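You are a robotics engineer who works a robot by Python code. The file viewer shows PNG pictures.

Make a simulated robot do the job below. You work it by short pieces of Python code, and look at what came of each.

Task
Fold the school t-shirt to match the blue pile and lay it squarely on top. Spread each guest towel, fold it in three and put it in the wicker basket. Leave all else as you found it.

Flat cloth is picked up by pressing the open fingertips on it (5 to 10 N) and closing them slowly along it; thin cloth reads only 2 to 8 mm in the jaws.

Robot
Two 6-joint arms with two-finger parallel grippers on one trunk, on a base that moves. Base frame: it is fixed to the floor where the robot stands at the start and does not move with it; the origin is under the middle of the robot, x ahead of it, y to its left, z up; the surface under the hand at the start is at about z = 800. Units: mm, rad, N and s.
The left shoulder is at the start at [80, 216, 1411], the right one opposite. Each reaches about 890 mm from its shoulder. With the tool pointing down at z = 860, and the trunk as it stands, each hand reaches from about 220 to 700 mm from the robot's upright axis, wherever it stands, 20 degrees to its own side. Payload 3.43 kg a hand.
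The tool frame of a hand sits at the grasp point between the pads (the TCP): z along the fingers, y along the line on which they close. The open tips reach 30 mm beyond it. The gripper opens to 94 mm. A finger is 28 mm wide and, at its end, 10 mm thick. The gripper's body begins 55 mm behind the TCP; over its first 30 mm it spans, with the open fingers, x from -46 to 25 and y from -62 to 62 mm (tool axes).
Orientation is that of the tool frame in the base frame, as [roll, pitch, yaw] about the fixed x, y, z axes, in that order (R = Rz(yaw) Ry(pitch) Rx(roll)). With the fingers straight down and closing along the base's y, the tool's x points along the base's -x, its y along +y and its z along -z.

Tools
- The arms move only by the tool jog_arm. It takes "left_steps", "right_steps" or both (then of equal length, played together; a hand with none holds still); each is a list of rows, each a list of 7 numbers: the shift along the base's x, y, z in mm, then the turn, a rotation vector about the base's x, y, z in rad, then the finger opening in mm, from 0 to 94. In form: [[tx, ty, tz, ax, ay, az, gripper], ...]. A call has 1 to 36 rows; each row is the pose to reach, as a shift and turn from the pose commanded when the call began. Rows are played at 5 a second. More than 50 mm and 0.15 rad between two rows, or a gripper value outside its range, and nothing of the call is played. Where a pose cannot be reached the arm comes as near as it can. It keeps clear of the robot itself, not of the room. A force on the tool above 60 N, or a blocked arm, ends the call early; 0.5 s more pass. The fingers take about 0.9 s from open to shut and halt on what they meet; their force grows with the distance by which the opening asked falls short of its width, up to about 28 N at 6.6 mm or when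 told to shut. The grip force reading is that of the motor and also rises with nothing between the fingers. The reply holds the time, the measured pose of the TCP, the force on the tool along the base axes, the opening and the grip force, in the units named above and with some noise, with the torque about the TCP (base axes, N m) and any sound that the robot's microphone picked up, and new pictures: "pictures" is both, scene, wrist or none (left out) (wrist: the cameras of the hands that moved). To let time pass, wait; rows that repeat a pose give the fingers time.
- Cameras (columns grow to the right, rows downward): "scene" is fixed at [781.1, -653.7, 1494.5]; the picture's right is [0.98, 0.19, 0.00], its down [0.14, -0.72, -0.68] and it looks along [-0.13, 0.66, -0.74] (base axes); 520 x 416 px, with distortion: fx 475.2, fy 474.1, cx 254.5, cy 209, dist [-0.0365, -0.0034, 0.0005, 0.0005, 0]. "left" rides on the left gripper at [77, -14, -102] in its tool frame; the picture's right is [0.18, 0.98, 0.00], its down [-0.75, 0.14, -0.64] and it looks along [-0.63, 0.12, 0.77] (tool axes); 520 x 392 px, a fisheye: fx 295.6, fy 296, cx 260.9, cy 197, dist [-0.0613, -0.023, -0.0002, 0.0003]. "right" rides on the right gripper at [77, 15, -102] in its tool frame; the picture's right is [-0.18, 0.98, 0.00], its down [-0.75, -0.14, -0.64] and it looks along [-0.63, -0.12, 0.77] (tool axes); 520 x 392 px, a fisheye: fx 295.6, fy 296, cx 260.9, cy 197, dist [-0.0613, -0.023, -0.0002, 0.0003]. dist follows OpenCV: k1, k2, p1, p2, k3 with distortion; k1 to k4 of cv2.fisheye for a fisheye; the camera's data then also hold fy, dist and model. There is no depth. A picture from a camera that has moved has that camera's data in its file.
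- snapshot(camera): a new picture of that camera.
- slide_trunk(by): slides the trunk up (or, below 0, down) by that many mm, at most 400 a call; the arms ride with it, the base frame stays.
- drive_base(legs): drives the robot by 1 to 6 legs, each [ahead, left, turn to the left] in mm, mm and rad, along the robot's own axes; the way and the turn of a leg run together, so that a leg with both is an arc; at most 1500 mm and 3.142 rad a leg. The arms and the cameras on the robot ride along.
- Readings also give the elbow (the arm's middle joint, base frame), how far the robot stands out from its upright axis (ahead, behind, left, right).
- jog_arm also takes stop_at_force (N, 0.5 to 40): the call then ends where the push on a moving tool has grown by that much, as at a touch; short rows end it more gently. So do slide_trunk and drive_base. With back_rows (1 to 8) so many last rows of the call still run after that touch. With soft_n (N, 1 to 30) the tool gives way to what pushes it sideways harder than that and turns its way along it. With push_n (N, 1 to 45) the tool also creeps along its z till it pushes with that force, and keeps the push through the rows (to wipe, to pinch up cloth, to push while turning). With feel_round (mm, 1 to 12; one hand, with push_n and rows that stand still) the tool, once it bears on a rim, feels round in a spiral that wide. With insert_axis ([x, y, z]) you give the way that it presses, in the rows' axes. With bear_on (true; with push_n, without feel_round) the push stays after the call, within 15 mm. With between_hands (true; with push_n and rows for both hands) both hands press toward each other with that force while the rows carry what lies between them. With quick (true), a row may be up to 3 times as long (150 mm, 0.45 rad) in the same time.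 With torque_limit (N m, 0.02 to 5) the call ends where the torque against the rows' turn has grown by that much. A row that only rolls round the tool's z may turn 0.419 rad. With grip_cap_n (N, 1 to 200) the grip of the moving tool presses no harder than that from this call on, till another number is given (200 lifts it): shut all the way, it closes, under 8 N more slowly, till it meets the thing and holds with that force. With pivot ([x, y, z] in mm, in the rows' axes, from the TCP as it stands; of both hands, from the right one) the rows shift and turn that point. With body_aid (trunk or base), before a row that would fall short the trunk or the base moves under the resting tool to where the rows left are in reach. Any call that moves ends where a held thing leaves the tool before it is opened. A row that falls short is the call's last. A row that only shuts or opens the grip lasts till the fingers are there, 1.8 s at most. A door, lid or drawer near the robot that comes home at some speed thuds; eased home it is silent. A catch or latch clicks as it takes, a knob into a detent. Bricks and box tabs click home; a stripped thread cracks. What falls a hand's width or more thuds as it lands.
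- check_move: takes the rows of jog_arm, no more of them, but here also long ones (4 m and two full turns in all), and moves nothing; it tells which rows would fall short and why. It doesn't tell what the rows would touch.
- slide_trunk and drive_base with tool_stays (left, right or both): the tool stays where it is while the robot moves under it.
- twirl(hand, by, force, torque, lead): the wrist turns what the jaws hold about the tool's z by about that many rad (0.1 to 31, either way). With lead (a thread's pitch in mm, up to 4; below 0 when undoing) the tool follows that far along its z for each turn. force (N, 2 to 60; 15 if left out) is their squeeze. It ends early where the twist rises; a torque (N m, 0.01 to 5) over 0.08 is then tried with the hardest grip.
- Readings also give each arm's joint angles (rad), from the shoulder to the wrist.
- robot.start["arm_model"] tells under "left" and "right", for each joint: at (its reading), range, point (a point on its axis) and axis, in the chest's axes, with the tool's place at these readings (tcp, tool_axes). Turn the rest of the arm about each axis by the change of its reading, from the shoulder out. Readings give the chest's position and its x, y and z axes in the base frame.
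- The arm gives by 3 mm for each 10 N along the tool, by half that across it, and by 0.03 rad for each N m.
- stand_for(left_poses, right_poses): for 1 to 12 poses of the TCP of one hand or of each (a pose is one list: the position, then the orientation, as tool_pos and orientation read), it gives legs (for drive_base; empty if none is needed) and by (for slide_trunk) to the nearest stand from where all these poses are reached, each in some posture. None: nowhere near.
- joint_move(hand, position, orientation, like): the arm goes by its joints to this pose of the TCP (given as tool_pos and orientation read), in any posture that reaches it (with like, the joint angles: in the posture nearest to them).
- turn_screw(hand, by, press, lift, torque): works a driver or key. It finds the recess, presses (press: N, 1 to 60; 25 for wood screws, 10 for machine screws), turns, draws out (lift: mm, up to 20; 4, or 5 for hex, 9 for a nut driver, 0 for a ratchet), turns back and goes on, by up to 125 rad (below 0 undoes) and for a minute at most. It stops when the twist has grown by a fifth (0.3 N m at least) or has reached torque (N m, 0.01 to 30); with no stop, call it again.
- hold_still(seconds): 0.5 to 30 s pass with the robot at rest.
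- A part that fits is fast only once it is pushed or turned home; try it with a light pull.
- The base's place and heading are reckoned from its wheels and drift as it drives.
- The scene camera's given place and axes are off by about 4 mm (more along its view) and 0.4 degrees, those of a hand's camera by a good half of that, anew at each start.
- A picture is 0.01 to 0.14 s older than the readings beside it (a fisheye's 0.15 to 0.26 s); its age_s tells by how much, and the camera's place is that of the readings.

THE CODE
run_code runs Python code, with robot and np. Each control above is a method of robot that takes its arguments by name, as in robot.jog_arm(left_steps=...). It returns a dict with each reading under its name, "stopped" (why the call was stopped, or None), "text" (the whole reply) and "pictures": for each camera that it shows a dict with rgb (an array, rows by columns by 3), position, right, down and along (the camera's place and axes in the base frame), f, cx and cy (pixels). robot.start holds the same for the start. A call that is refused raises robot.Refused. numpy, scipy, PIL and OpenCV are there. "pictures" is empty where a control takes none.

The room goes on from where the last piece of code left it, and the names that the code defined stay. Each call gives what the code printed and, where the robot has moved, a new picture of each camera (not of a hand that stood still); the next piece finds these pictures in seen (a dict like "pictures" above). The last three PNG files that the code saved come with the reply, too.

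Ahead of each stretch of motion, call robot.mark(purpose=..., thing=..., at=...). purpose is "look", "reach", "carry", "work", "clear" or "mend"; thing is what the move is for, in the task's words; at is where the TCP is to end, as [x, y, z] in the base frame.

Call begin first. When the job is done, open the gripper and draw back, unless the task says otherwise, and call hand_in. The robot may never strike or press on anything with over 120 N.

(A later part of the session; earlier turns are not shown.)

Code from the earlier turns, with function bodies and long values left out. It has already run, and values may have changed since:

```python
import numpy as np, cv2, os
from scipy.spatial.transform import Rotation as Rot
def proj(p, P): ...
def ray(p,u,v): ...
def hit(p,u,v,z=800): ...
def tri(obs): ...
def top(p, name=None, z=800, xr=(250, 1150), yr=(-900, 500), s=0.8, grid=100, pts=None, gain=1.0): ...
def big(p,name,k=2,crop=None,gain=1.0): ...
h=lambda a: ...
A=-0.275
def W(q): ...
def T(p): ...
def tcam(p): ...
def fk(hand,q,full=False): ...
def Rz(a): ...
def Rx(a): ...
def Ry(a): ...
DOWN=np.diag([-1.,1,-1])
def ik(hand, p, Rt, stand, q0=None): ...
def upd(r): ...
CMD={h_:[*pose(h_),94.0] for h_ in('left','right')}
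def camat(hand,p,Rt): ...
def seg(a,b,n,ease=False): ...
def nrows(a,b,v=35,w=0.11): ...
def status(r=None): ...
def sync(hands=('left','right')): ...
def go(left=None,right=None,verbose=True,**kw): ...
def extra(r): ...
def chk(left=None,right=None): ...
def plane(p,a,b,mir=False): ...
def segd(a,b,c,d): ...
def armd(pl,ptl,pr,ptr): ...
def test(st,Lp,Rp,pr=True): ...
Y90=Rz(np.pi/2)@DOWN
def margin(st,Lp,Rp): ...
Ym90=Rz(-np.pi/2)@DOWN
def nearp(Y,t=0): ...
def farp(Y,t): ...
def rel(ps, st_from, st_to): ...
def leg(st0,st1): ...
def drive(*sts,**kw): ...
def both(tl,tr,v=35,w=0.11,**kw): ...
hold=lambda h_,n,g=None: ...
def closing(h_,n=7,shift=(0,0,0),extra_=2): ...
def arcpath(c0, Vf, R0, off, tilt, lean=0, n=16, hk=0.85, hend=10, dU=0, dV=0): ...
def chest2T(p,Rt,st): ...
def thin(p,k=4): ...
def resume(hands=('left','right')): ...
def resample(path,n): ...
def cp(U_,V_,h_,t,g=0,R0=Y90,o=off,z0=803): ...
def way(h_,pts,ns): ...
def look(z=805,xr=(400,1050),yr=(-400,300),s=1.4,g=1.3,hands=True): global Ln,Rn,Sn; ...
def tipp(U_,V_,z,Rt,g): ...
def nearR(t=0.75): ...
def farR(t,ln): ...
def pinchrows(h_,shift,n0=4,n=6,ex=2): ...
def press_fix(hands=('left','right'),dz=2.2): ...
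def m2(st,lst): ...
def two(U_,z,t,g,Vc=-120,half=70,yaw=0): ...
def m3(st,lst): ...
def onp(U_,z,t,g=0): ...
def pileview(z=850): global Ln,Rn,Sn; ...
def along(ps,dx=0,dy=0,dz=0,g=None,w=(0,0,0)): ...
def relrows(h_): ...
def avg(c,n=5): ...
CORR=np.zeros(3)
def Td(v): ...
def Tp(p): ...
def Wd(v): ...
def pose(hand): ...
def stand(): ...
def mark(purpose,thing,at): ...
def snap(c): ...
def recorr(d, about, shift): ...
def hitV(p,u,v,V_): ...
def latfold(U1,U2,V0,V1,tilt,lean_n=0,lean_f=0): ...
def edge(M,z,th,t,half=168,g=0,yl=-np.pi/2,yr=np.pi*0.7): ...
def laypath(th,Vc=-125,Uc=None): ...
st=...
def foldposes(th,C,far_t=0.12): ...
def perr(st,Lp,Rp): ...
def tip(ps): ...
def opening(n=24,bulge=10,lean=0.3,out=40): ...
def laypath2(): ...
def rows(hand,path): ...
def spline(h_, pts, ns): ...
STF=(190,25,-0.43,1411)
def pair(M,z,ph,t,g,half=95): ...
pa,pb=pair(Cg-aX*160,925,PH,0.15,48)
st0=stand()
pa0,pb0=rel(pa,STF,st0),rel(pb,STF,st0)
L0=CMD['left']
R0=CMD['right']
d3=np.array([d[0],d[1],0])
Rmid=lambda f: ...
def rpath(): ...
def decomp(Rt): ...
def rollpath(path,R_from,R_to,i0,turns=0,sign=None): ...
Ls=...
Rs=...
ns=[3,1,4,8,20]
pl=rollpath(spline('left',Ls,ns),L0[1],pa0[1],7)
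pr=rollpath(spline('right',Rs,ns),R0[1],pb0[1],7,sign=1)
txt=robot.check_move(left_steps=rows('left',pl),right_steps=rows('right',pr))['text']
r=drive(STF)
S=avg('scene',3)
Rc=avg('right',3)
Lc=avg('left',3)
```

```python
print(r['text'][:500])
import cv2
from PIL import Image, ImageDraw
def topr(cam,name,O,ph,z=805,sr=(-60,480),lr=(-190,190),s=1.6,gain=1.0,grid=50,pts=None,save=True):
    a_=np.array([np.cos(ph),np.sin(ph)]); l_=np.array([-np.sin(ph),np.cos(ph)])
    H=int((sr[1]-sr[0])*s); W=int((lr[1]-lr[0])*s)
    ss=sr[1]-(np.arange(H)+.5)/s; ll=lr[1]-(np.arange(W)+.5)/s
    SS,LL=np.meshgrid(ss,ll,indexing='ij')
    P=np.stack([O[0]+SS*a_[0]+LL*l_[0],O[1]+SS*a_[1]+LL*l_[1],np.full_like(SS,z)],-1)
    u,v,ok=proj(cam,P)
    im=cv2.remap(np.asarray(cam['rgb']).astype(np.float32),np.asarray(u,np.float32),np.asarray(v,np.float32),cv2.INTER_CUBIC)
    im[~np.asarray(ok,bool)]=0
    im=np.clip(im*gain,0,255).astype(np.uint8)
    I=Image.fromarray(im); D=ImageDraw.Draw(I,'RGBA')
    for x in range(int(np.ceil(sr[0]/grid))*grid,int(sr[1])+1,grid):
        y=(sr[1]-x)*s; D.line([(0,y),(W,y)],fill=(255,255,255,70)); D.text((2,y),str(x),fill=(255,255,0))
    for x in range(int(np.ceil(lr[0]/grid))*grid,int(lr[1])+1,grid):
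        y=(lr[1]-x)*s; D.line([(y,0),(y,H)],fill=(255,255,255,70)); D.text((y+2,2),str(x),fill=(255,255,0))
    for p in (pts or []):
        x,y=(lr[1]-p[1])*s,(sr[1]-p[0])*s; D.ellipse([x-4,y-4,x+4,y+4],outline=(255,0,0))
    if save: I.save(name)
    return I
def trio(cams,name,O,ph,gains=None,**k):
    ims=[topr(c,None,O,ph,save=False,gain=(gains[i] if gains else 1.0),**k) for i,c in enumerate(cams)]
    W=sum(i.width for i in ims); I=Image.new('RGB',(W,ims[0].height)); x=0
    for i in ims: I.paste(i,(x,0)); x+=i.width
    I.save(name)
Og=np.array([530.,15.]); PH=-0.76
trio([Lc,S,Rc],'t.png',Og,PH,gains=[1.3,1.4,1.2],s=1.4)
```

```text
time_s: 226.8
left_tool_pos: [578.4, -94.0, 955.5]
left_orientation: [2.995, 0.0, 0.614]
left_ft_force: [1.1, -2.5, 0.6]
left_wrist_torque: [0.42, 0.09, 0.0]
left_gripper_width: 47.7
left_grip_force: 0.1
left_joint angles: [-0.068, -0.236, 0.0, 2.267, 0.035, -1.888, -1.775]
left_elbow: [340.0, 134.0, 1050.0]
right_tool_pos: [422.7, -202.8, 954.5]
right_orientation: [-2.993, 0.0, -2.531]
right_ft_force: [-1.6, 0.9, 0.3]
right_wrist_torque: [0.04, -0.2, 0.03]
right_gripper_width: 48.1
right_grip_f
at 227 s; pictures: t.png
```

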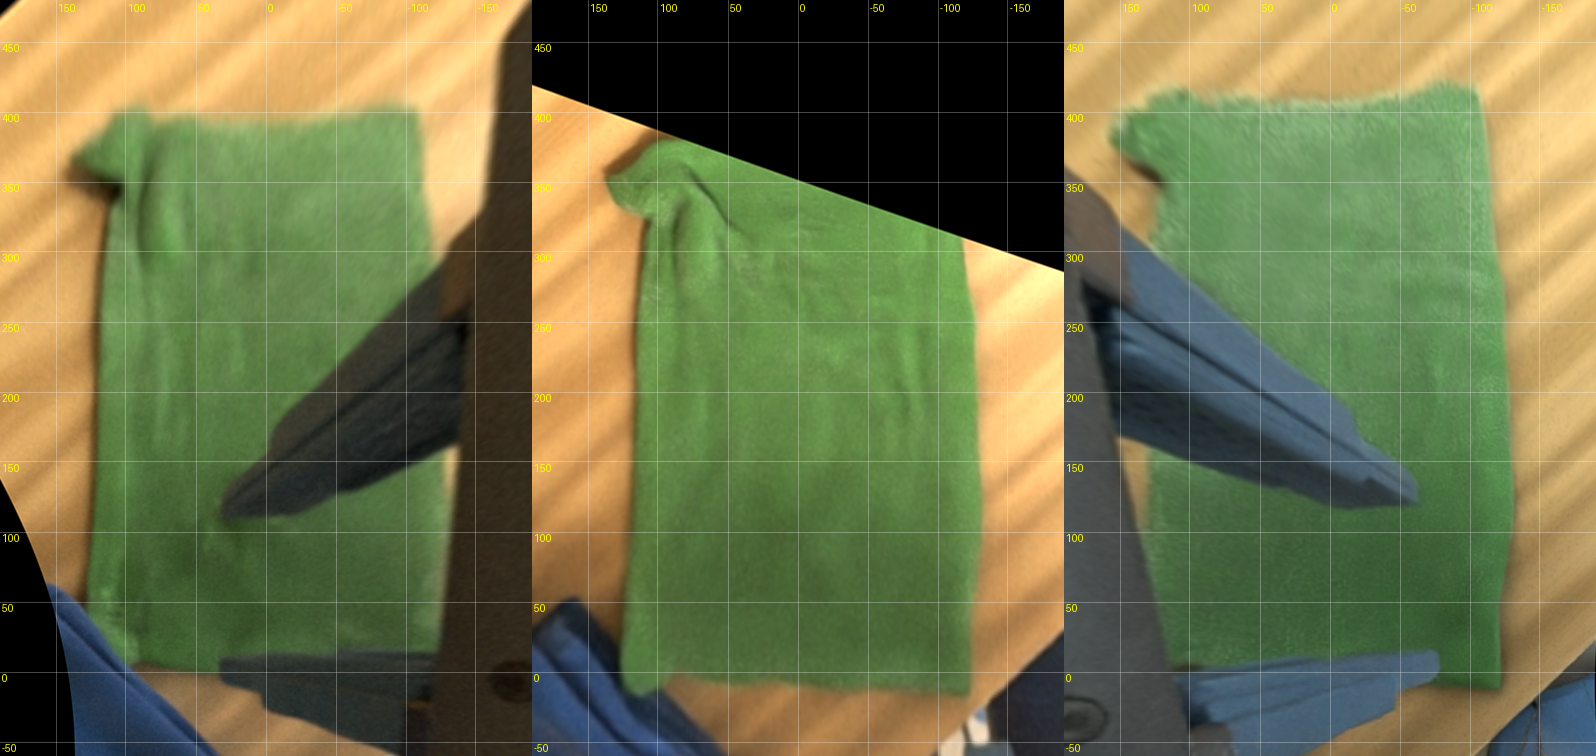

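```python
print(r['text'][-260:])
def T(O,ph,s_,l_):
    return np.array(O,float)+s_*np.array([np.cos(ph),np.sin(ph)])+l_*np.array([-np.sin(ph),np.cos(ph)])
def tp(h_,O,ph,s_,l_,z,t,g,yaw=0,side=0):
    P=T(O,ph,s_,l_)
    return tipp(P[0],P[1],z,Rz(ph)@Rx(side)@Ry(-t)@Rz(yaw)@(Ym90 if h_=='left' else Y90),g)
st=stand()
def m2(s_,z,t,ll=72,lr_=-90,st_=None):
    return margin(st_ or tuple(st),[tp('left',Og,PH,s_,ll,z,t,0)],[tp('right',Og,PH,s_,lr_,z,t,0)])
for s_,z,ts in ((30,803,(0,)),(90,860,(0,-0.1,-0.2)),(125,880,(0,-0.1,-0.2)),(160,855,(-0.1,-0.2,-0.3)),(190,825,(-0.2,-0.3,-0.4,-0.5)),(250,820,(-0.2,-0.3,-0.4)),(360,803,(0,0.1,0.2))):
    print(s_,z,[(t,m2(s_,z,t)[0],float(m2(s_,z,t)[2])) for t in ts],m2(s_,z,ts[0])[1])
for zt in (1460,1505):
    s2=(st[0],st[1],st[2],zt)
    for s_,z,ts in ((125,880,(0,-0.1,-0.2)),(190,825,(-0.2,-0.3,-0.4,-0.5)),(250,820,(-0.2,-0.3,-0.4))):
        print(zt,s_,z,[(t,m2(s_,z,t,st_=s2)[0]) for t in ts])
```

```text
ft (down, up): [-743.0, 97.0]
robot x, y, heading: [178.7, -16.7, -0.675]
stands out: [400.0, 350.0, 360.0, 380.0]
chest position: [178.0, -18.6, 1411.1]
chest axes: [[0.7823, -0.6229, 0.0003], [0.6229, 0.7823, 0.001], [-0.0008, -0.0006, 1.0]]
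cut short: leg 1
Traceback (most recent call last):
  File "code100", line 7, in <module>
    st=stand()
  File "code59", line 9, in stand
    r=ST['r'];x,y,hd=r['robot x, y, heading'];q=Tp([x,y,0]);return (float(q[0]),float(q[1]),float(hd-A+CORR[0]),r['chest position'][2])
                                                ~~^^^^^^^^^
  File "code59", line 4, in Tp
    def Tp(p): return Td(p)+np.array([CORR[1],CORR[2],0])
                      ~~^^^
  File "code59", line 3, in Td
    def Td(v): return Rz(CORR[0])@T(v)
                                  ~^^^
TypeError: T() missing 3 required positional arguments: 'ph', 's_', and 'l_'
at 227 s; pictures: none, as the robot has not moved
```

```python
def TP(O,ph,s_,l_):
    return np.array(O,float)+s_*np.array([np.cos(ph),np.sin(ph)])+l_*np.array([-np.sin(ph),np.cos(ph)])
def T(v): return Rz(-A)@np.asarray(v,float)
print(A,CORR,stand(),np.round(pose('left')[0],1), np.round(Td(Wd([1.,2,3])),6))
def tp(h_,O,ph,s_,l_,z,t,g,yaw=0,side=0):
    P=TP(O,ph,s_,l_)
    return tipp(P[0],P[1],z,Rz(ph)@Rx(side)@Ry(-t)@Rz(yaw)@(Ym90 if h_=='left' else Y90),g)
stn=stand()
def m2(s_,z,t,ll=72,lr_=-90,st_=None):
    return margin(st_ or tuple(stn),[tp('left',Og,PH,s_,ll,z,t,0)],[tp('right',Og,PH,s_,lr_,z,t,0)])
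for s_,z,ts in ((30,803,(0,)),(90,860,(0,-0.1,-0.2)),(125,880,(0,-0.1,-0.2)),(160,855,(-0.1,-0.2,-0.3)),(190,825,(-0.2,-0.3,-0.4,-0.5)),(250,820,(-0.2,-0.3,-0.4)),(360,803,(0,0.1,0.2))):
    print(s_,z,[(t,m2(s_,z,t)[0],float(m2(s_,z,t)[2])) for t in ts],m2(s_,z,ts[0])[1])
for zt in (1460,1505):
    s2=(stn[0],stn[1],stn[2],zt)
    for s_,z,ts in ((125,880,(0,-0.1,-0.2)),(190,825,(-0.2,-0.3,-0.4,-0.5)),(250,820,(-0.2,-0.3,-0.4))):
        print(zt,s_,z,[(t,m2(s_,z,t,st_=s2)[0]) for t in ts])
print([k_ for k_ in r.keys()])
```

```text
-0.275 [-0.028      11.5569988   1.20693421] (188.91658756483073, 28.705230062966763, -0.42800000000000005, 1411.1) [595.4  51.5 955.5] [1. 2. 3.]
30 803 [(0, 0.0, 0.35)] 158
90 860 [(0, 0.0, 0.17), (-0.1, 0.0, 0.09), (-0.2, 0.0, 0.01)] 159
125 880 [(0, 0.0, 0.13), (-0.1, 0.0, 0.05), (-0.2, 4.3, -0.0)] 160
160 855 [(-0.1, 0.0, 0.16), (-0.2, 0.0, 0.09), (-0.3, 0.0, 0.05)] 160
190 825 [(-0.2, 0.0, 0.24), (-0.3, 0.0, 0.21), (-0.4, 0.0, 0.19), (-0.5, 0.0, 0.18)] 161
250 820 [(-0.2, 0.0, 0.34), (-0.3, 0.0, 0.32), (-0.4, 15.1, 0.34)] 161
360 803 [(0, 27.6, 0.76), (0.1, 13.3, 0.73), (0.2, 0.0, 0.76)] 161
1460 125 880 [(0, 0.0), (-0.1, 0.0), (-0.2, 0.0)]
1460 190 825 [(-0.2, 0.0), (-0.3, 0.0), (-0.4, 0.0), (-0.5, 14.5)]
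1460 250 820 [(-0.2, 3.2), (-0.3, 18.8), (-0.4, 34.6)]
1505 125 880 [(0, 0.0), (-0.1, 0.0), (-0.2, 0.0)]
1505 190 825 [(-0.2, 0.0), (-0.3, 3.3), (-0.4, 19.0), (-0.5, 34.8)]
1505 250 820 [(-0.2, 24.1), (-0.3, 39.2), (-0.4, 54.6)]
['stopped', 'text', 'time_s', 'left_tool_pos', 'left_orientation', 'left_ft_force', 'left_wrist_torque', 'left_gripper_width', 'left_grip_force', 'left_joint angles', 'left_elbow', 'right_tool_pos', 'right_orientation', 'right_ft_force', 'right_wrist_torque', 'right_gripper_width', 'right_grip_force', 'right_joint angles', 'right_elbow', 'trunk travel left (down, up)', 'robot x, y, heading', 'stands out', 'chest position', 'chest axes', 'cut short', 'pictures']
at 227 s; pictures: none, as the robot has not moved
```

```python
aX=np.array([np.cos(PH),np.sin(PH),0.])
LL_,LR_=72,-90
eL,eR=-1,-10
ga=tp('left',Og,PH,eL+12+23,LL_,812,0,46); gb=tp('right',Og,PH,eR+12+23,LR_,812,0,46)
ua=tp('left',Og,PH,eL+12+23,LL_,870,0,46); ub=tp('right',Og,PH,eR+12+23,LR_,870,0,46)
pl=spline('left',[ua,ga],[3,4]); pr=spline('right',[ub,gb],[3,4])
txt=robot.check_move(left_steps=rows('left',pl),right_steps=rows('right',pr))['text']; print(txt)
if txt.startswith('every'):
    mark('reach','green guest towel: near edge',gb[0])
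    r=go(pl,pr)
    Lc=snap('left'); Rc=snap('right'); big(Lc,'l.png',1.6,gain=1.3); big(Rc,'r.png',1.6)
```

```text
every row is in reach
t=229.4 stop=None stand=[ 189.13   29.07   -0.43 1411.1 ]
 left: p=[604.6  43.5 842. ] z=[-0. -0. -1.] y=[ 0.73 -0.69 -0.  ] F=[ 1.8 -0.1  0.3] w=47.7 gf=0.0 q=[-0.1  -0.18  0.    1.86  0.   -1.69 -1.8 ]
 right: p=[486.3 -66.8 842.3] z=[ 0. -0. -1.] y=[-0.72  0.69 -0.  ] F=[-1.1 -1.   0.4] w=45.1 gf=0.1 q=[-0.83 -0.04  0.    1.73 -0.   -1.69 -0.4 ]
  >> left joints allow a turn about the tool's z of: [1.047, -4.712]
  >> right joints allow a turn about the tool's z of: [3.316, -2.443]
at 229 s; pictures: scene, right, left, l.png, r.png
```

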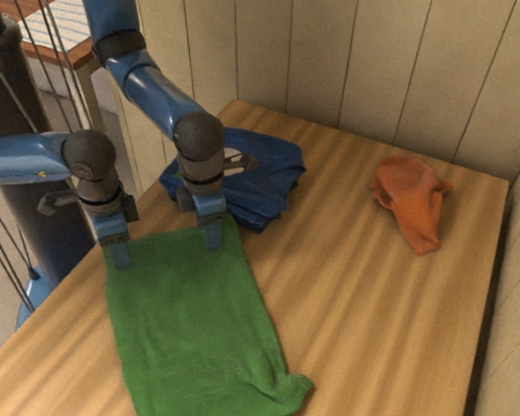

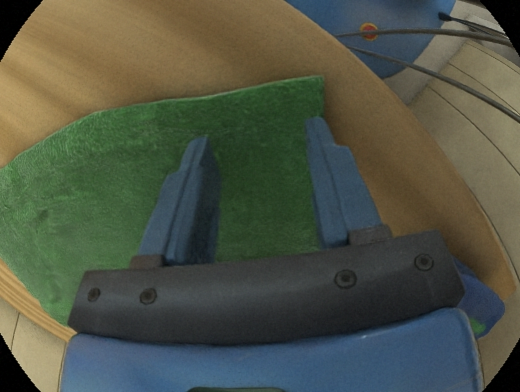

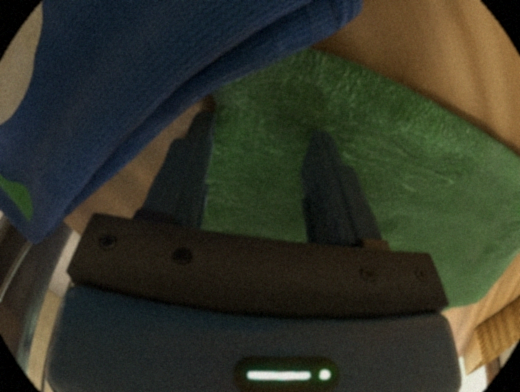

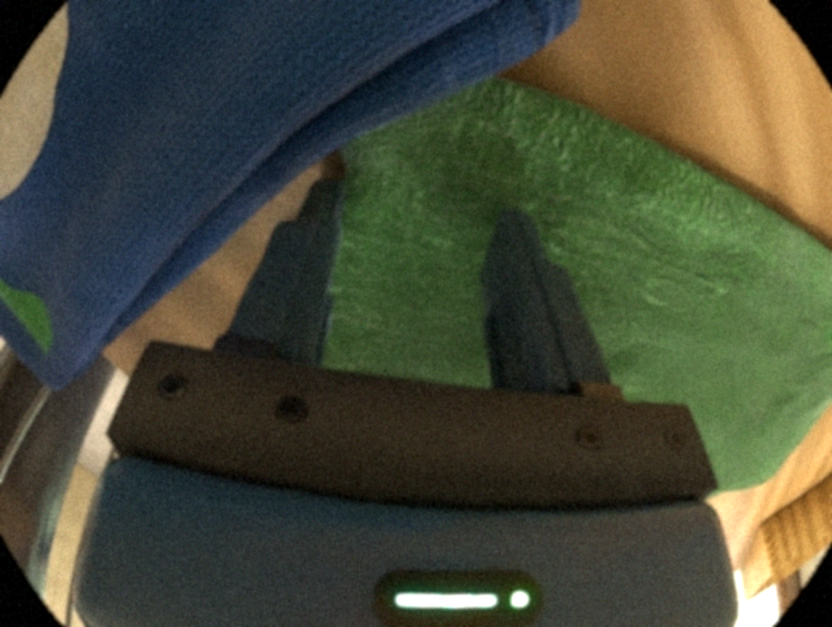

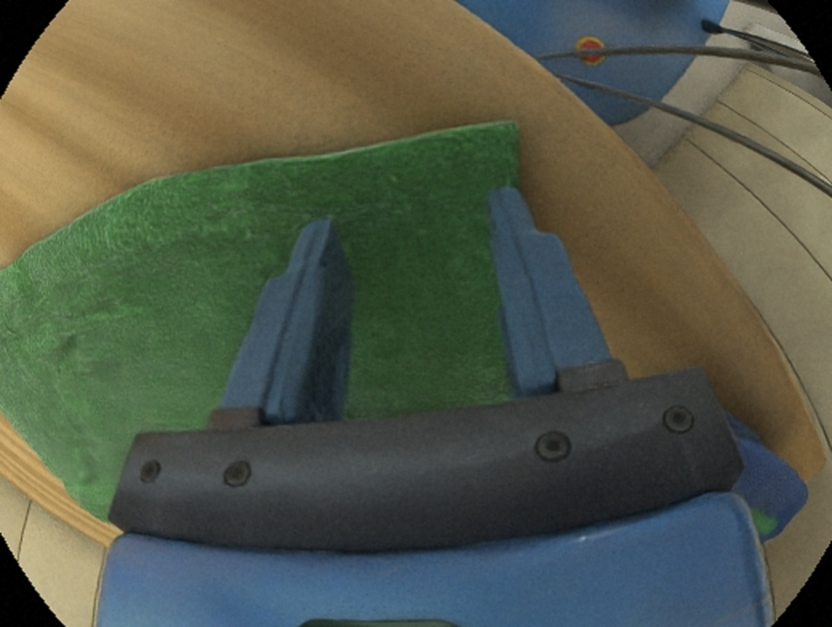

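```python
trio([Lc,Rc],'t.png',Og,PH,gains=[1.8,1.3],s=3,sr=(-50,120),lr=(-150,150),z=806,grid=25,pts=[(eL+11,LL_+14),(eL+11,LL_-14),(eL+59,LL_+14),(eR+12,LR_-14),(eR+58,LR_-14)])
```

```text
at 229 s; pictures: t.png
```

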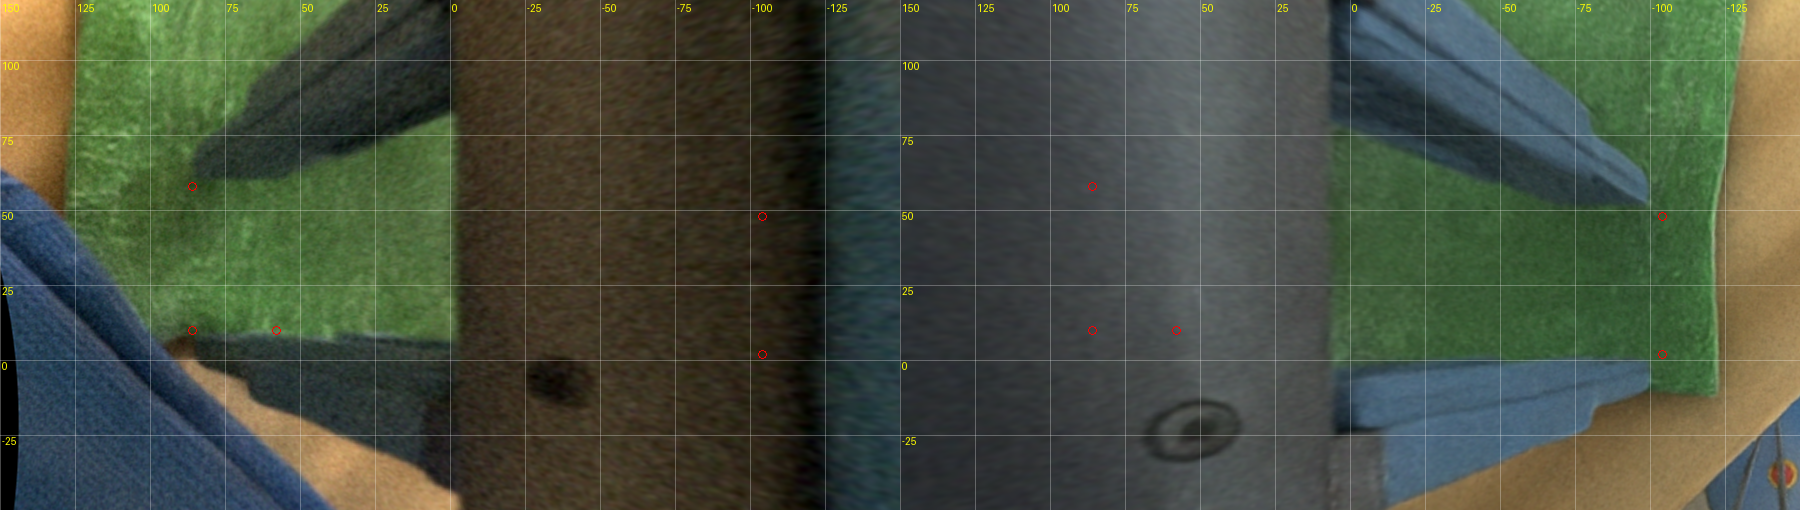

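```python
def pinch2(h_,pre,shift,n0=4,n=6,ex=2):
    P,Rt,g=CMD[h_]; pre=np.asarray(pre,float); shift=np.asarray(shift,float)
    out=[[P+pre*min(1,(i+1)/1.0),Rt,g] for i in range(n0)]
    out+=[[P+pre+shift*(i/n),Rt,g*(1-i/n)] for i in range(1,n+1)]
    out+=[[P+pre+shift,Rt,0] for i in range(ex)]
    return out
mark('reach','green guest towel: pinch the near edge',gb[0]-[0,0,9])
r=go(pinch2('left',aX*8,aX*21),pinch2('right',[0,0,0],aX*21),push_n=7)
press_fix()
print(CMD['left'][0],CMD['right'][0])
```

```text
t=232.0 stop=None stand=[ 189.11   29.17   -0.43 1411.2 ]
 left: p=[625.1  24.5 834.8] z=[-0.  0. -1.] y=[ 0.73 -0.69 -0.  ] F=[-0.6  1.   7.3] w=5.0 gf=15.7 q=[-0.12 -0.09  0.    1.76  0.   -1.67 -1.78]
 right: p=[501.9 -80.6 834. ] z=[ 0.  0. -1.] y=[-0.73  0.69 -0.  ] F=[-2.5  0.7  6.4] w=4.6 gf=27.8 q=[-0.78 -0.02  0.    1.68  0.   -1.66 -0.46]
  >> left joints allow a turn about the tool's z of: [1.222, -4.712]
  >> right joints allow a turn about the tool's z of: [3.316, -2.443]
[625.0689898   24.52008278 832.6000186 ] [501.93999462 -80.57683471 831.80000458]
at 232 s; pictures: scene, right, left
```

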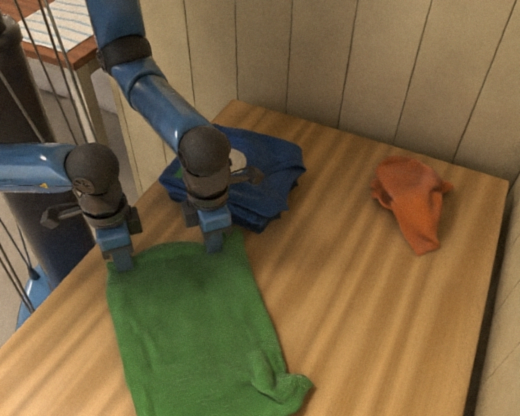

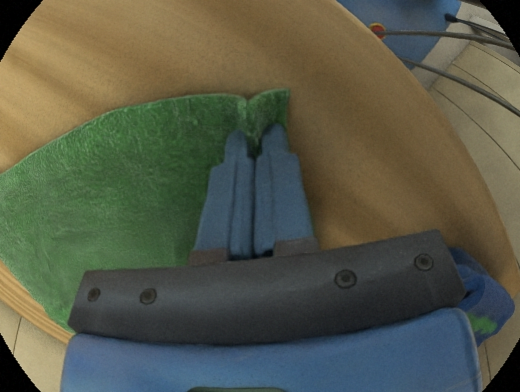

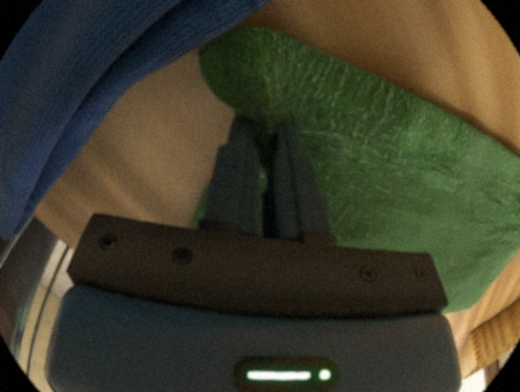

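```python
def SL(h_,O,ph):
    P=tip(CMD[h_]); v=P[:2]-np.asarray(O); 
    return np.array([v@[np.cos(ph),np.sin(ph)],v@[-np.sin(ph),np.cos(ph)],P[2]])
print(SL('left',Og,PH),SL('right',Og,PH))
def foldpath(h_,O,ph,s1,l1,z1,t1,apex,tm,g=0,ns=(3,4,4,4)):
    s0,l0,z0=SL(h_,O,ph)
    W=[(0.14,z0+(apex-z0)*0.55,0.15*tm),(0.5,apex,tm),(0.82,z1+(apex-z1)*0.55,(tm+2*t1)/3),(1,z1,t1)]
    return spline(h_,[tp(h_,O,ph,s0+(s1-s0)*u,l0+(l1-l0)*min(1,u*2),z,t,g) for u,z,t in W],list(ns))
pl=foldpath('left',Og,PH,178,LL_+2,826,-0.45,872,-0.12); pr=foldpath('right',Og,PH,187,LR_-3,826,-0.45,876,-0.12)
txt=robot.check_move(left_steps=rows('left',pl),right_steps=rows('right',pr))['text']; print(txt)
if txt.startswith('every'):
    mark('work','green guest towel: fold the near third over',pr[-1][0])
    r=go(pl,pr)
    S=avg('scene',3); big(S,'s.png',3,crop=(70,180,350,416),gain=1.3)
    Lc=snap('left'); Rc=snap('right'); big(Lc,'l.png',1.6,gain=1.3); big(Rc,'r.png',1.6)
```

```text
[ 62.24325152  72.33522011 802.6002722 ] [ 45.51802125 -88.54862513 801.80006707]
every row is in reach
t=235.5 stop=None stand=[ 189.13   29.07   -0.43 1411.1 ]
 left: p=[720.4 -63.9 853.4] z=[-0.31  0.3  -0.9 ] y=[ 0.65 -0.62 -0.43] F=[-1.6 -1.6  0.1] w=4.3 gf=28.1 q=[-0.21  0.58  0.    0.83 -0.06 -1.85 -1.7 ]
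 right: p=[ 611.5 -190.9  851.5] z=[-0.31  0.29 -0.9 ] y=[-0.66  0.62  0.43] F=[-0.3  0.6  0.7] w=4.3 gf=28.1 q=[-0.33  0.45  0.    1.03  0.28 -1.84 -0.89]
  >> left joints allow a turn about the tool's z of: [1.222, -4.712]
  >> right joints allow a turn about the tool's z of: [3.84, -2.094]
at 235 s; pictures: scene, right, left, s.png, l.png, r.png
```

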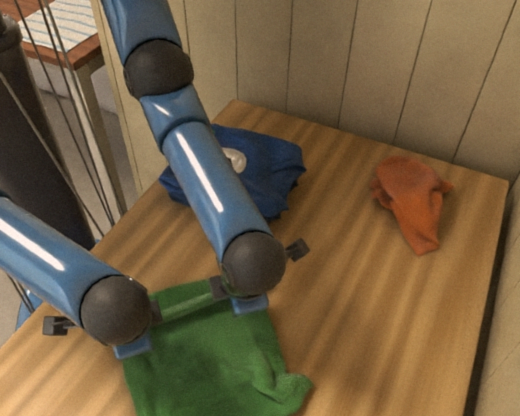

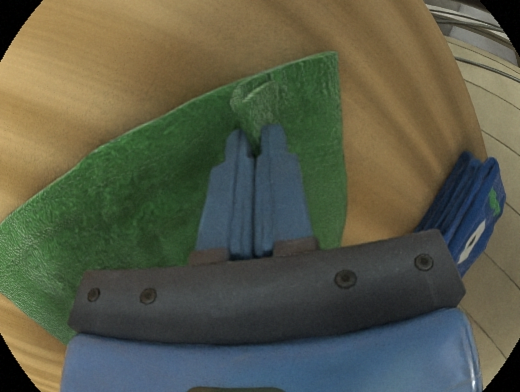

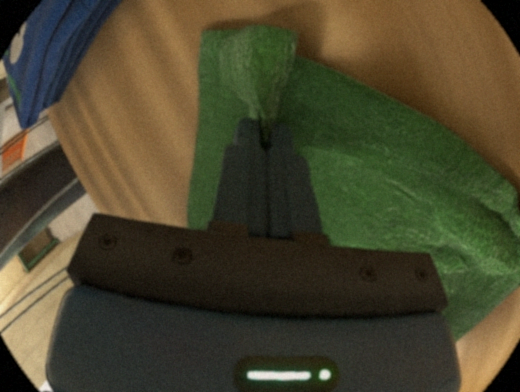

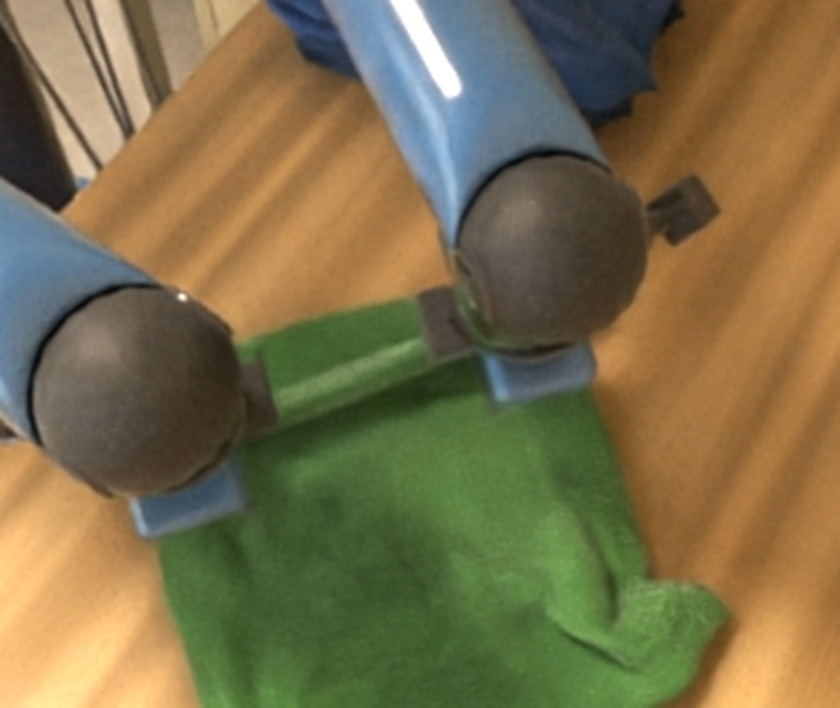

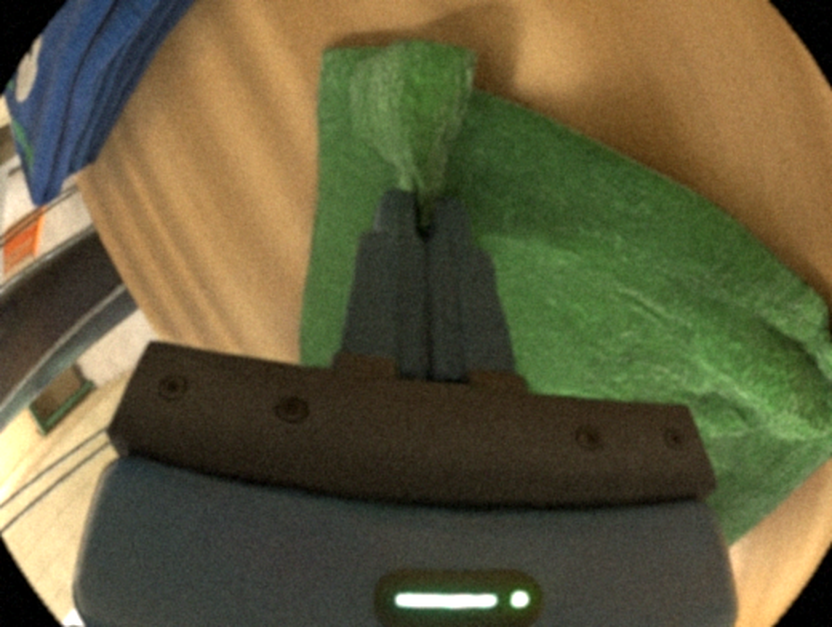

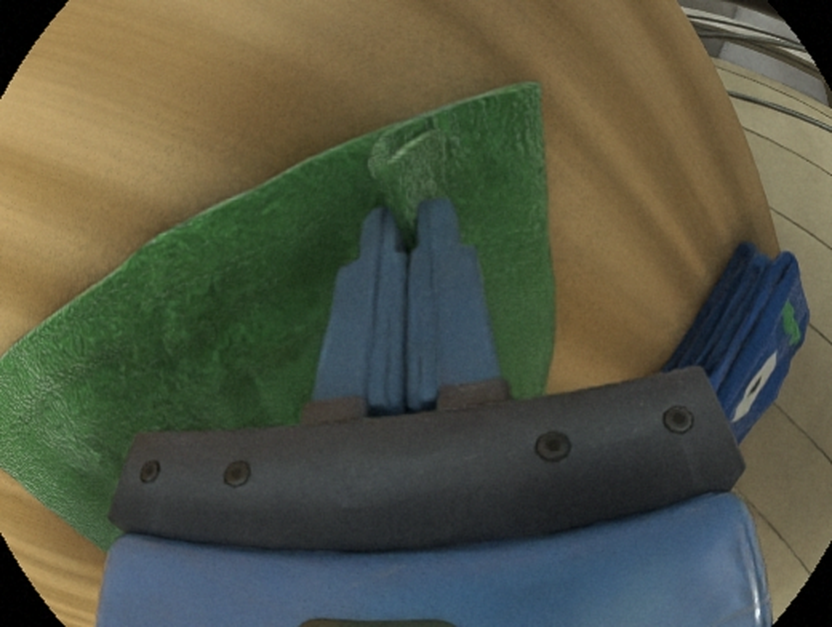

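```python
trio([Lc,S,Rc],'t.png',Og,PH,gains=[1.5,1.4,1.2],s=1.7,sr=(50,430),lr=(-170,170),z=810,grid=25)
```

```text
at 235 s; pictures: t.png
```

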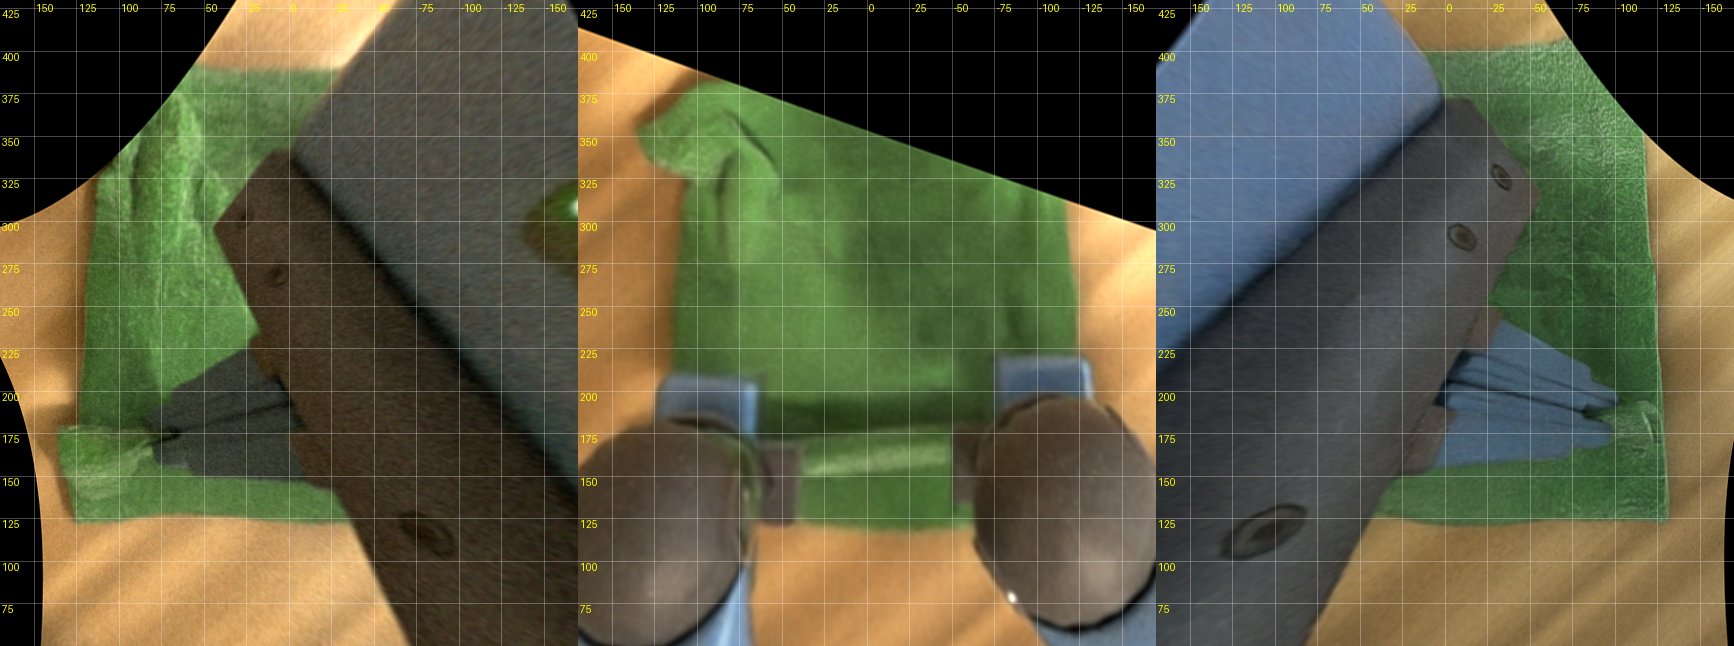

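```python
ga=tp('left',Og,PH,180,LL_+2,828,-0.35,56); gb=tp('right',Og,PH,189,LR_-3,828,-0.35,56)
pl=spline('left',[ga],[4]); pr=spline('right',[gb],[4])
mark('clear','green guest towel: let go of the flap',gb[0])
r=go(pl,pr)
S=avg('scene',3); big(S,'s.png',3,crop=(70,180,350,416),gain=1.3)
Lc=avg('left',3); Rc=avg('right',3); big(Lc,'l.png',1.6,gain=1.3); big(Rc,'r.png',1.6)
```

```text
t=236.7 stop=None stand=[ 189.13   29.07   -0.43 1411.1 ]
 left: p=[719.3 -63.3 856.9] z=[-0.25  0.23 -0.94] y=[ 0.68 -0.65 -0.34] F=[-0.4 -1.5  0.6] w=56.2 gf=0.1 q=[-0.2   0.49  0.    1.02 -0.04 -1.85 -1.71]
 right: p=[ 610.1 -190.7  854.8] z=[-0.25  0.24 -0.94] y=[-0.68  0.65  0.35] F=[ 0.4 -0.5  1.2] w=55.6 gf=0.1 q=[-0.35  0.39  0.    1.16  0.22 -1.83 -0.86]
  >> left joints allow a turn about the tool's z of: [1.222, -4.712]
  >> right joints allow a turn about the tool's z of: [3.84, -2.094]
at 237 s; pictures: scene, right, left, s.png, l.png, r.png
```

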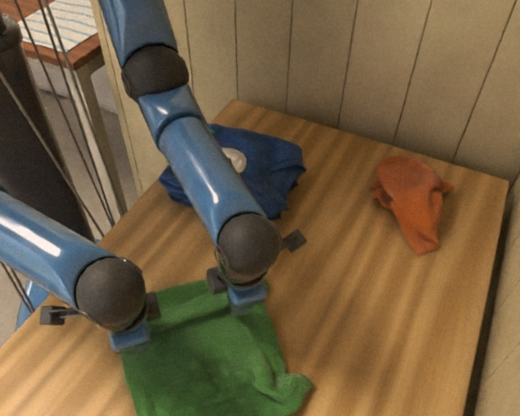

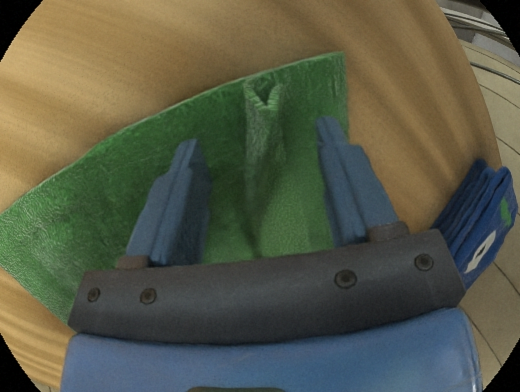

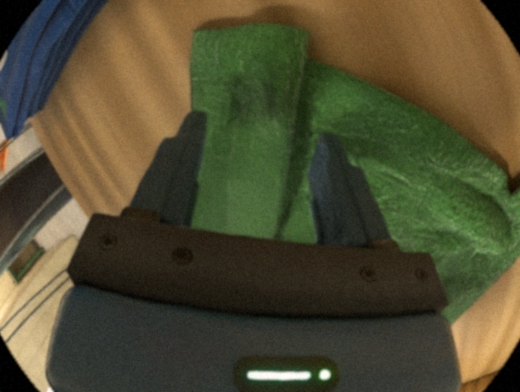

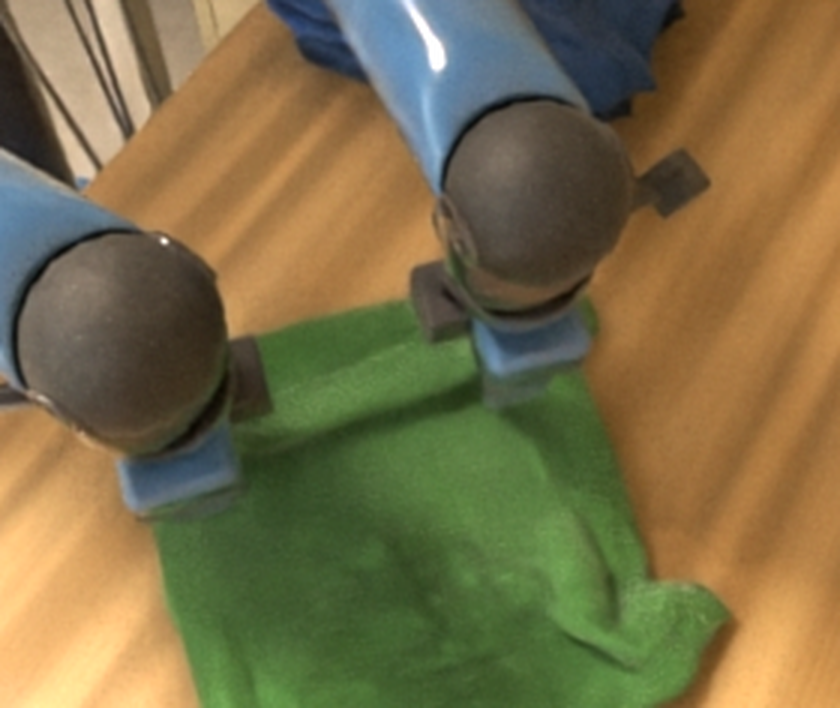

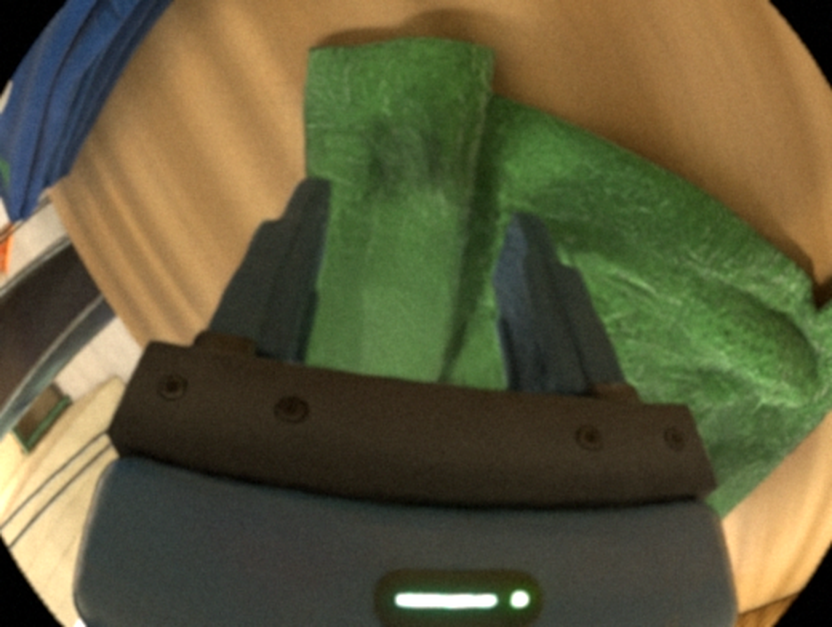

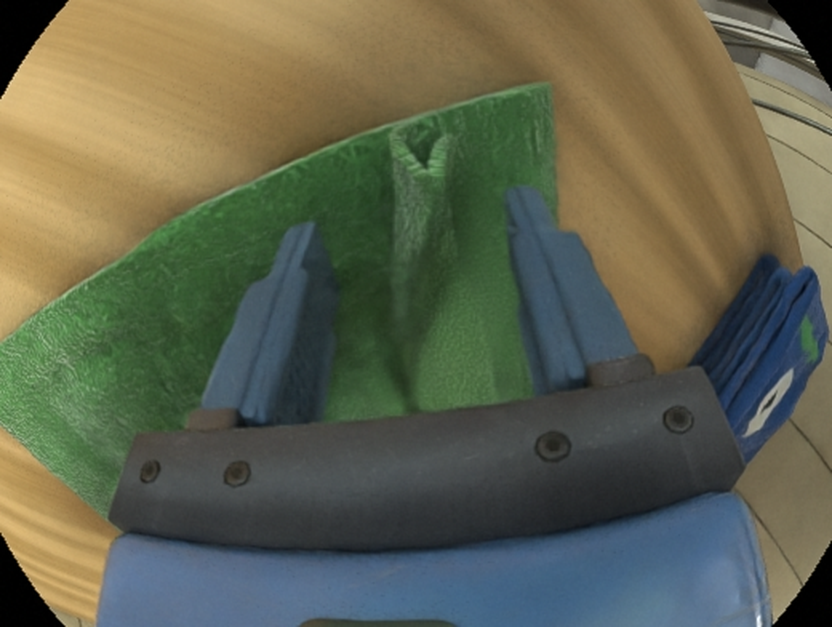

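```python
Lc=avg('left',6); Rc=avg('right',6); S=avg('scene',6)
def enh(cam,name,crop,k=4,lo=20,hi=150):
    im=np.asarray(cam['rgb']).astype(np.float32)[crop[1]:crop[3],crop[0]:crop[2]]
    g=im[...,1]; g=np.clip((g-lo)/(hi-lo),0,1)*255
    g=cv2.resize(g,None,fx=k,fy=k,interpolation=cv2.INTER_CUBIC)
    Image.fromarray(np.clip(g,0,255).astype(np.uint8)).save(name)
enh(Lc,'l.png',(150,0,370,245),4,35,115); enh(Rc,'r.png',(170,30,390,270),4,35,125)
trio([Lc,S,Rc],'t.png',Og,PH,gains=[1.7,1.6,1.5],s=2,sr=(90,260),lr=(-150,150),z=816,grid=25)
```

```text
at 237 s; pictures: l.png, r.png, t.png
```

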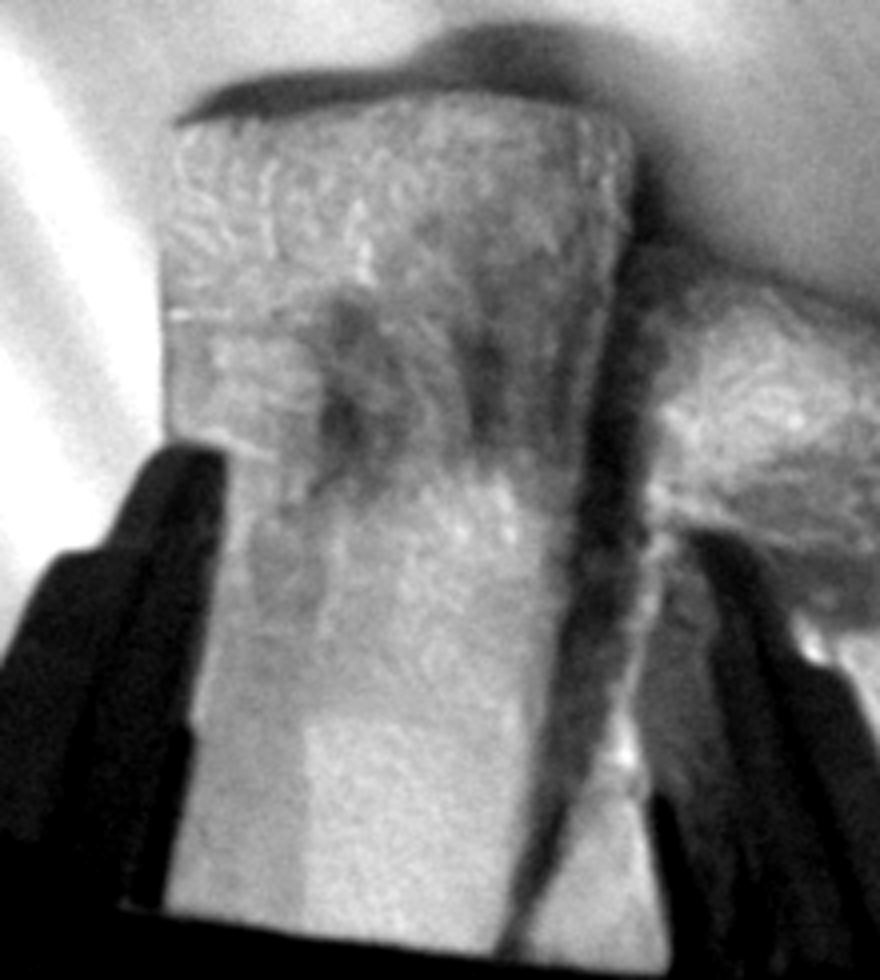

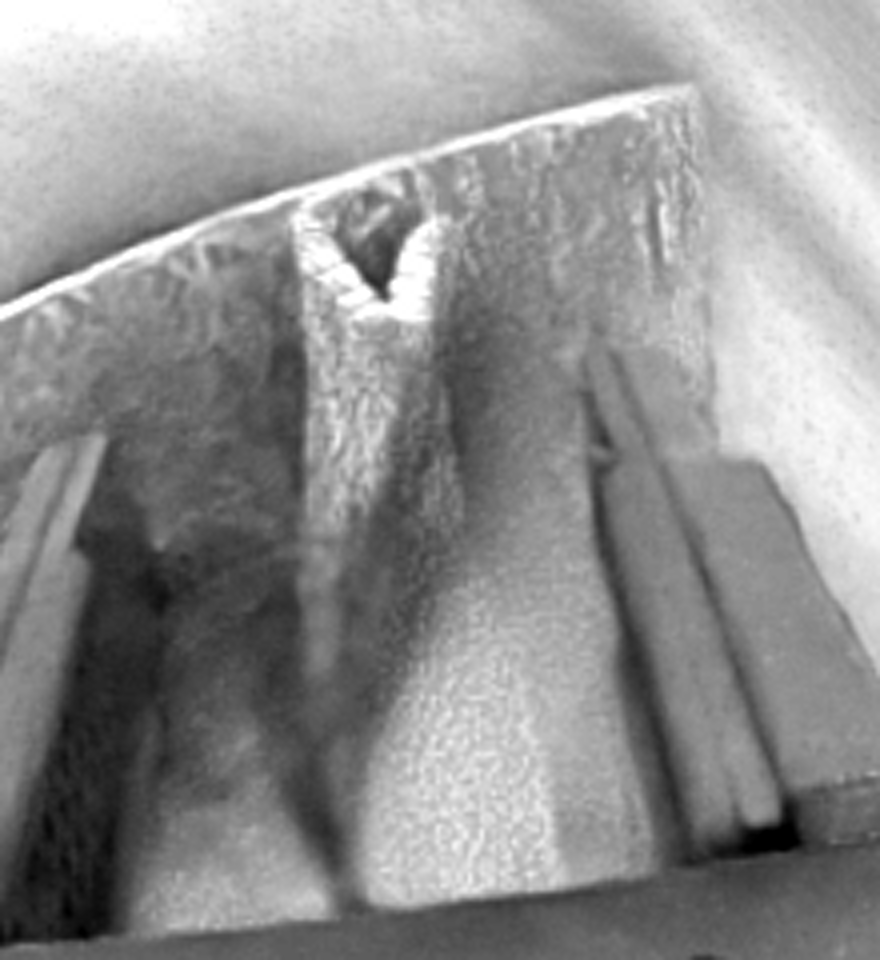

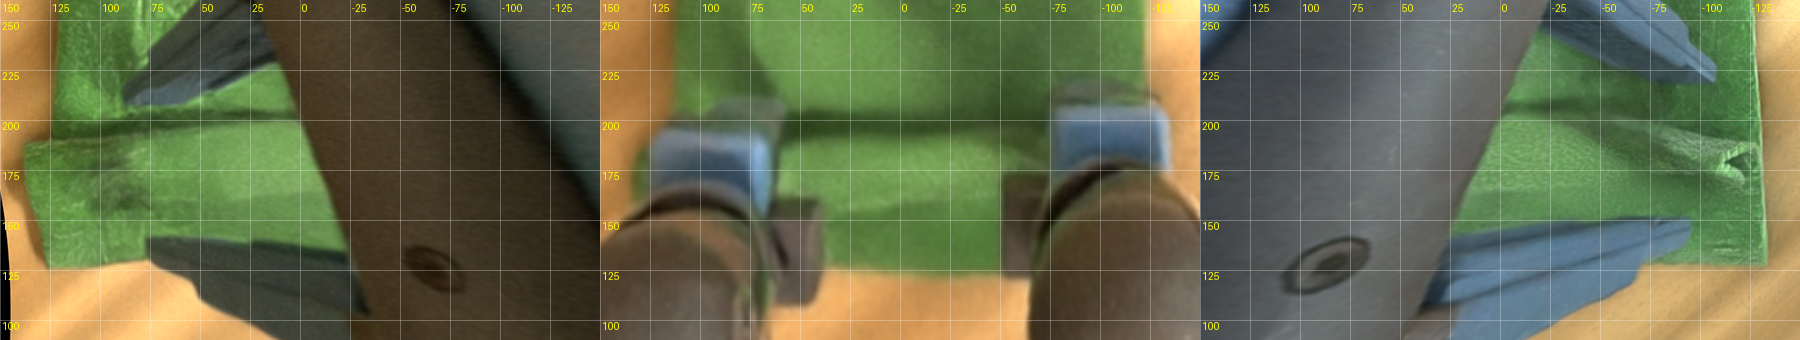

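```python
def brush(h_,O,ph,l_,s0,s1,zc,t,g,sgn=1,up=45):
    return spline(h_,[tp(h_,O,ph,s0,l_,zc+6,t*0.5,g),tp(h_,O,ph,s0+sgn*4,l_,zc,t,g),tp(h_,O,ph,s1,l_,zc,t,g),tp(h_,O,ph,s1+sgn*25,l_,zc+up,t,g)],[4,2,9,3])
pl=brush('left',Og,PH,86,170,285,818,0.12,56); pr=brush('right',Og,PH,-92,174,288,817.5,0.12,56)
txt=robot.check_move(left_steps=rows('left',pl),right_steps=rows('right',pr))['text']; print(txt)
if txt.startswith('every'):
    mark('work','green guest towel: smooth the flap out',pr[-1][0])
    r=go(pl,pr)
    S=avg('scene',3); Lc=avg('left',3); Rc=avg('right',3); big(Lc,'l.png',1.6,gain=1.3); big(Rc,'r.png',1.6)
    trio([Lc,S,Rc],'t.png',Og,PH,gains=[1.5,1.4,1.2],s=1.7,sr=(70,450),lr=(-170,170),z=808,grid=25)
```

```text
every row is in reach
t=240.7 stop=None stand=[ 189.11   29.17   -0.43 1411.  ]
 left: p=[ 812.4 -134.7  892.7] z=[ 0.09 -0.08 -0.99] y=[ 0.72 -0.69  0.12] F=[ 0.9 -0.6  0.3] w=56.2 gf=0.2 q=[-0.18  0.55  0.    1.06  0.02 -1.49 -1.72]
 right: p=[ 690.8 -265.8  890.6] z=[ 0.09 -0.08 -0.99] y=[-0.72  0.69 -0.12] F=[-0.6  0.6 -0.4] w=55.6 gf=0.0 q=[-0.33  0.42  0.    1.26 -0.08 -1.59 -0.91]
  >> left joints allow a turn about the tool's z of: [1.222, -4.712]
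  >> right joints allow a turn about the tool's z of: [3.84, -2.094]
at 241 s; pictures: scene, right, left, l.png, r.png, t.png
```

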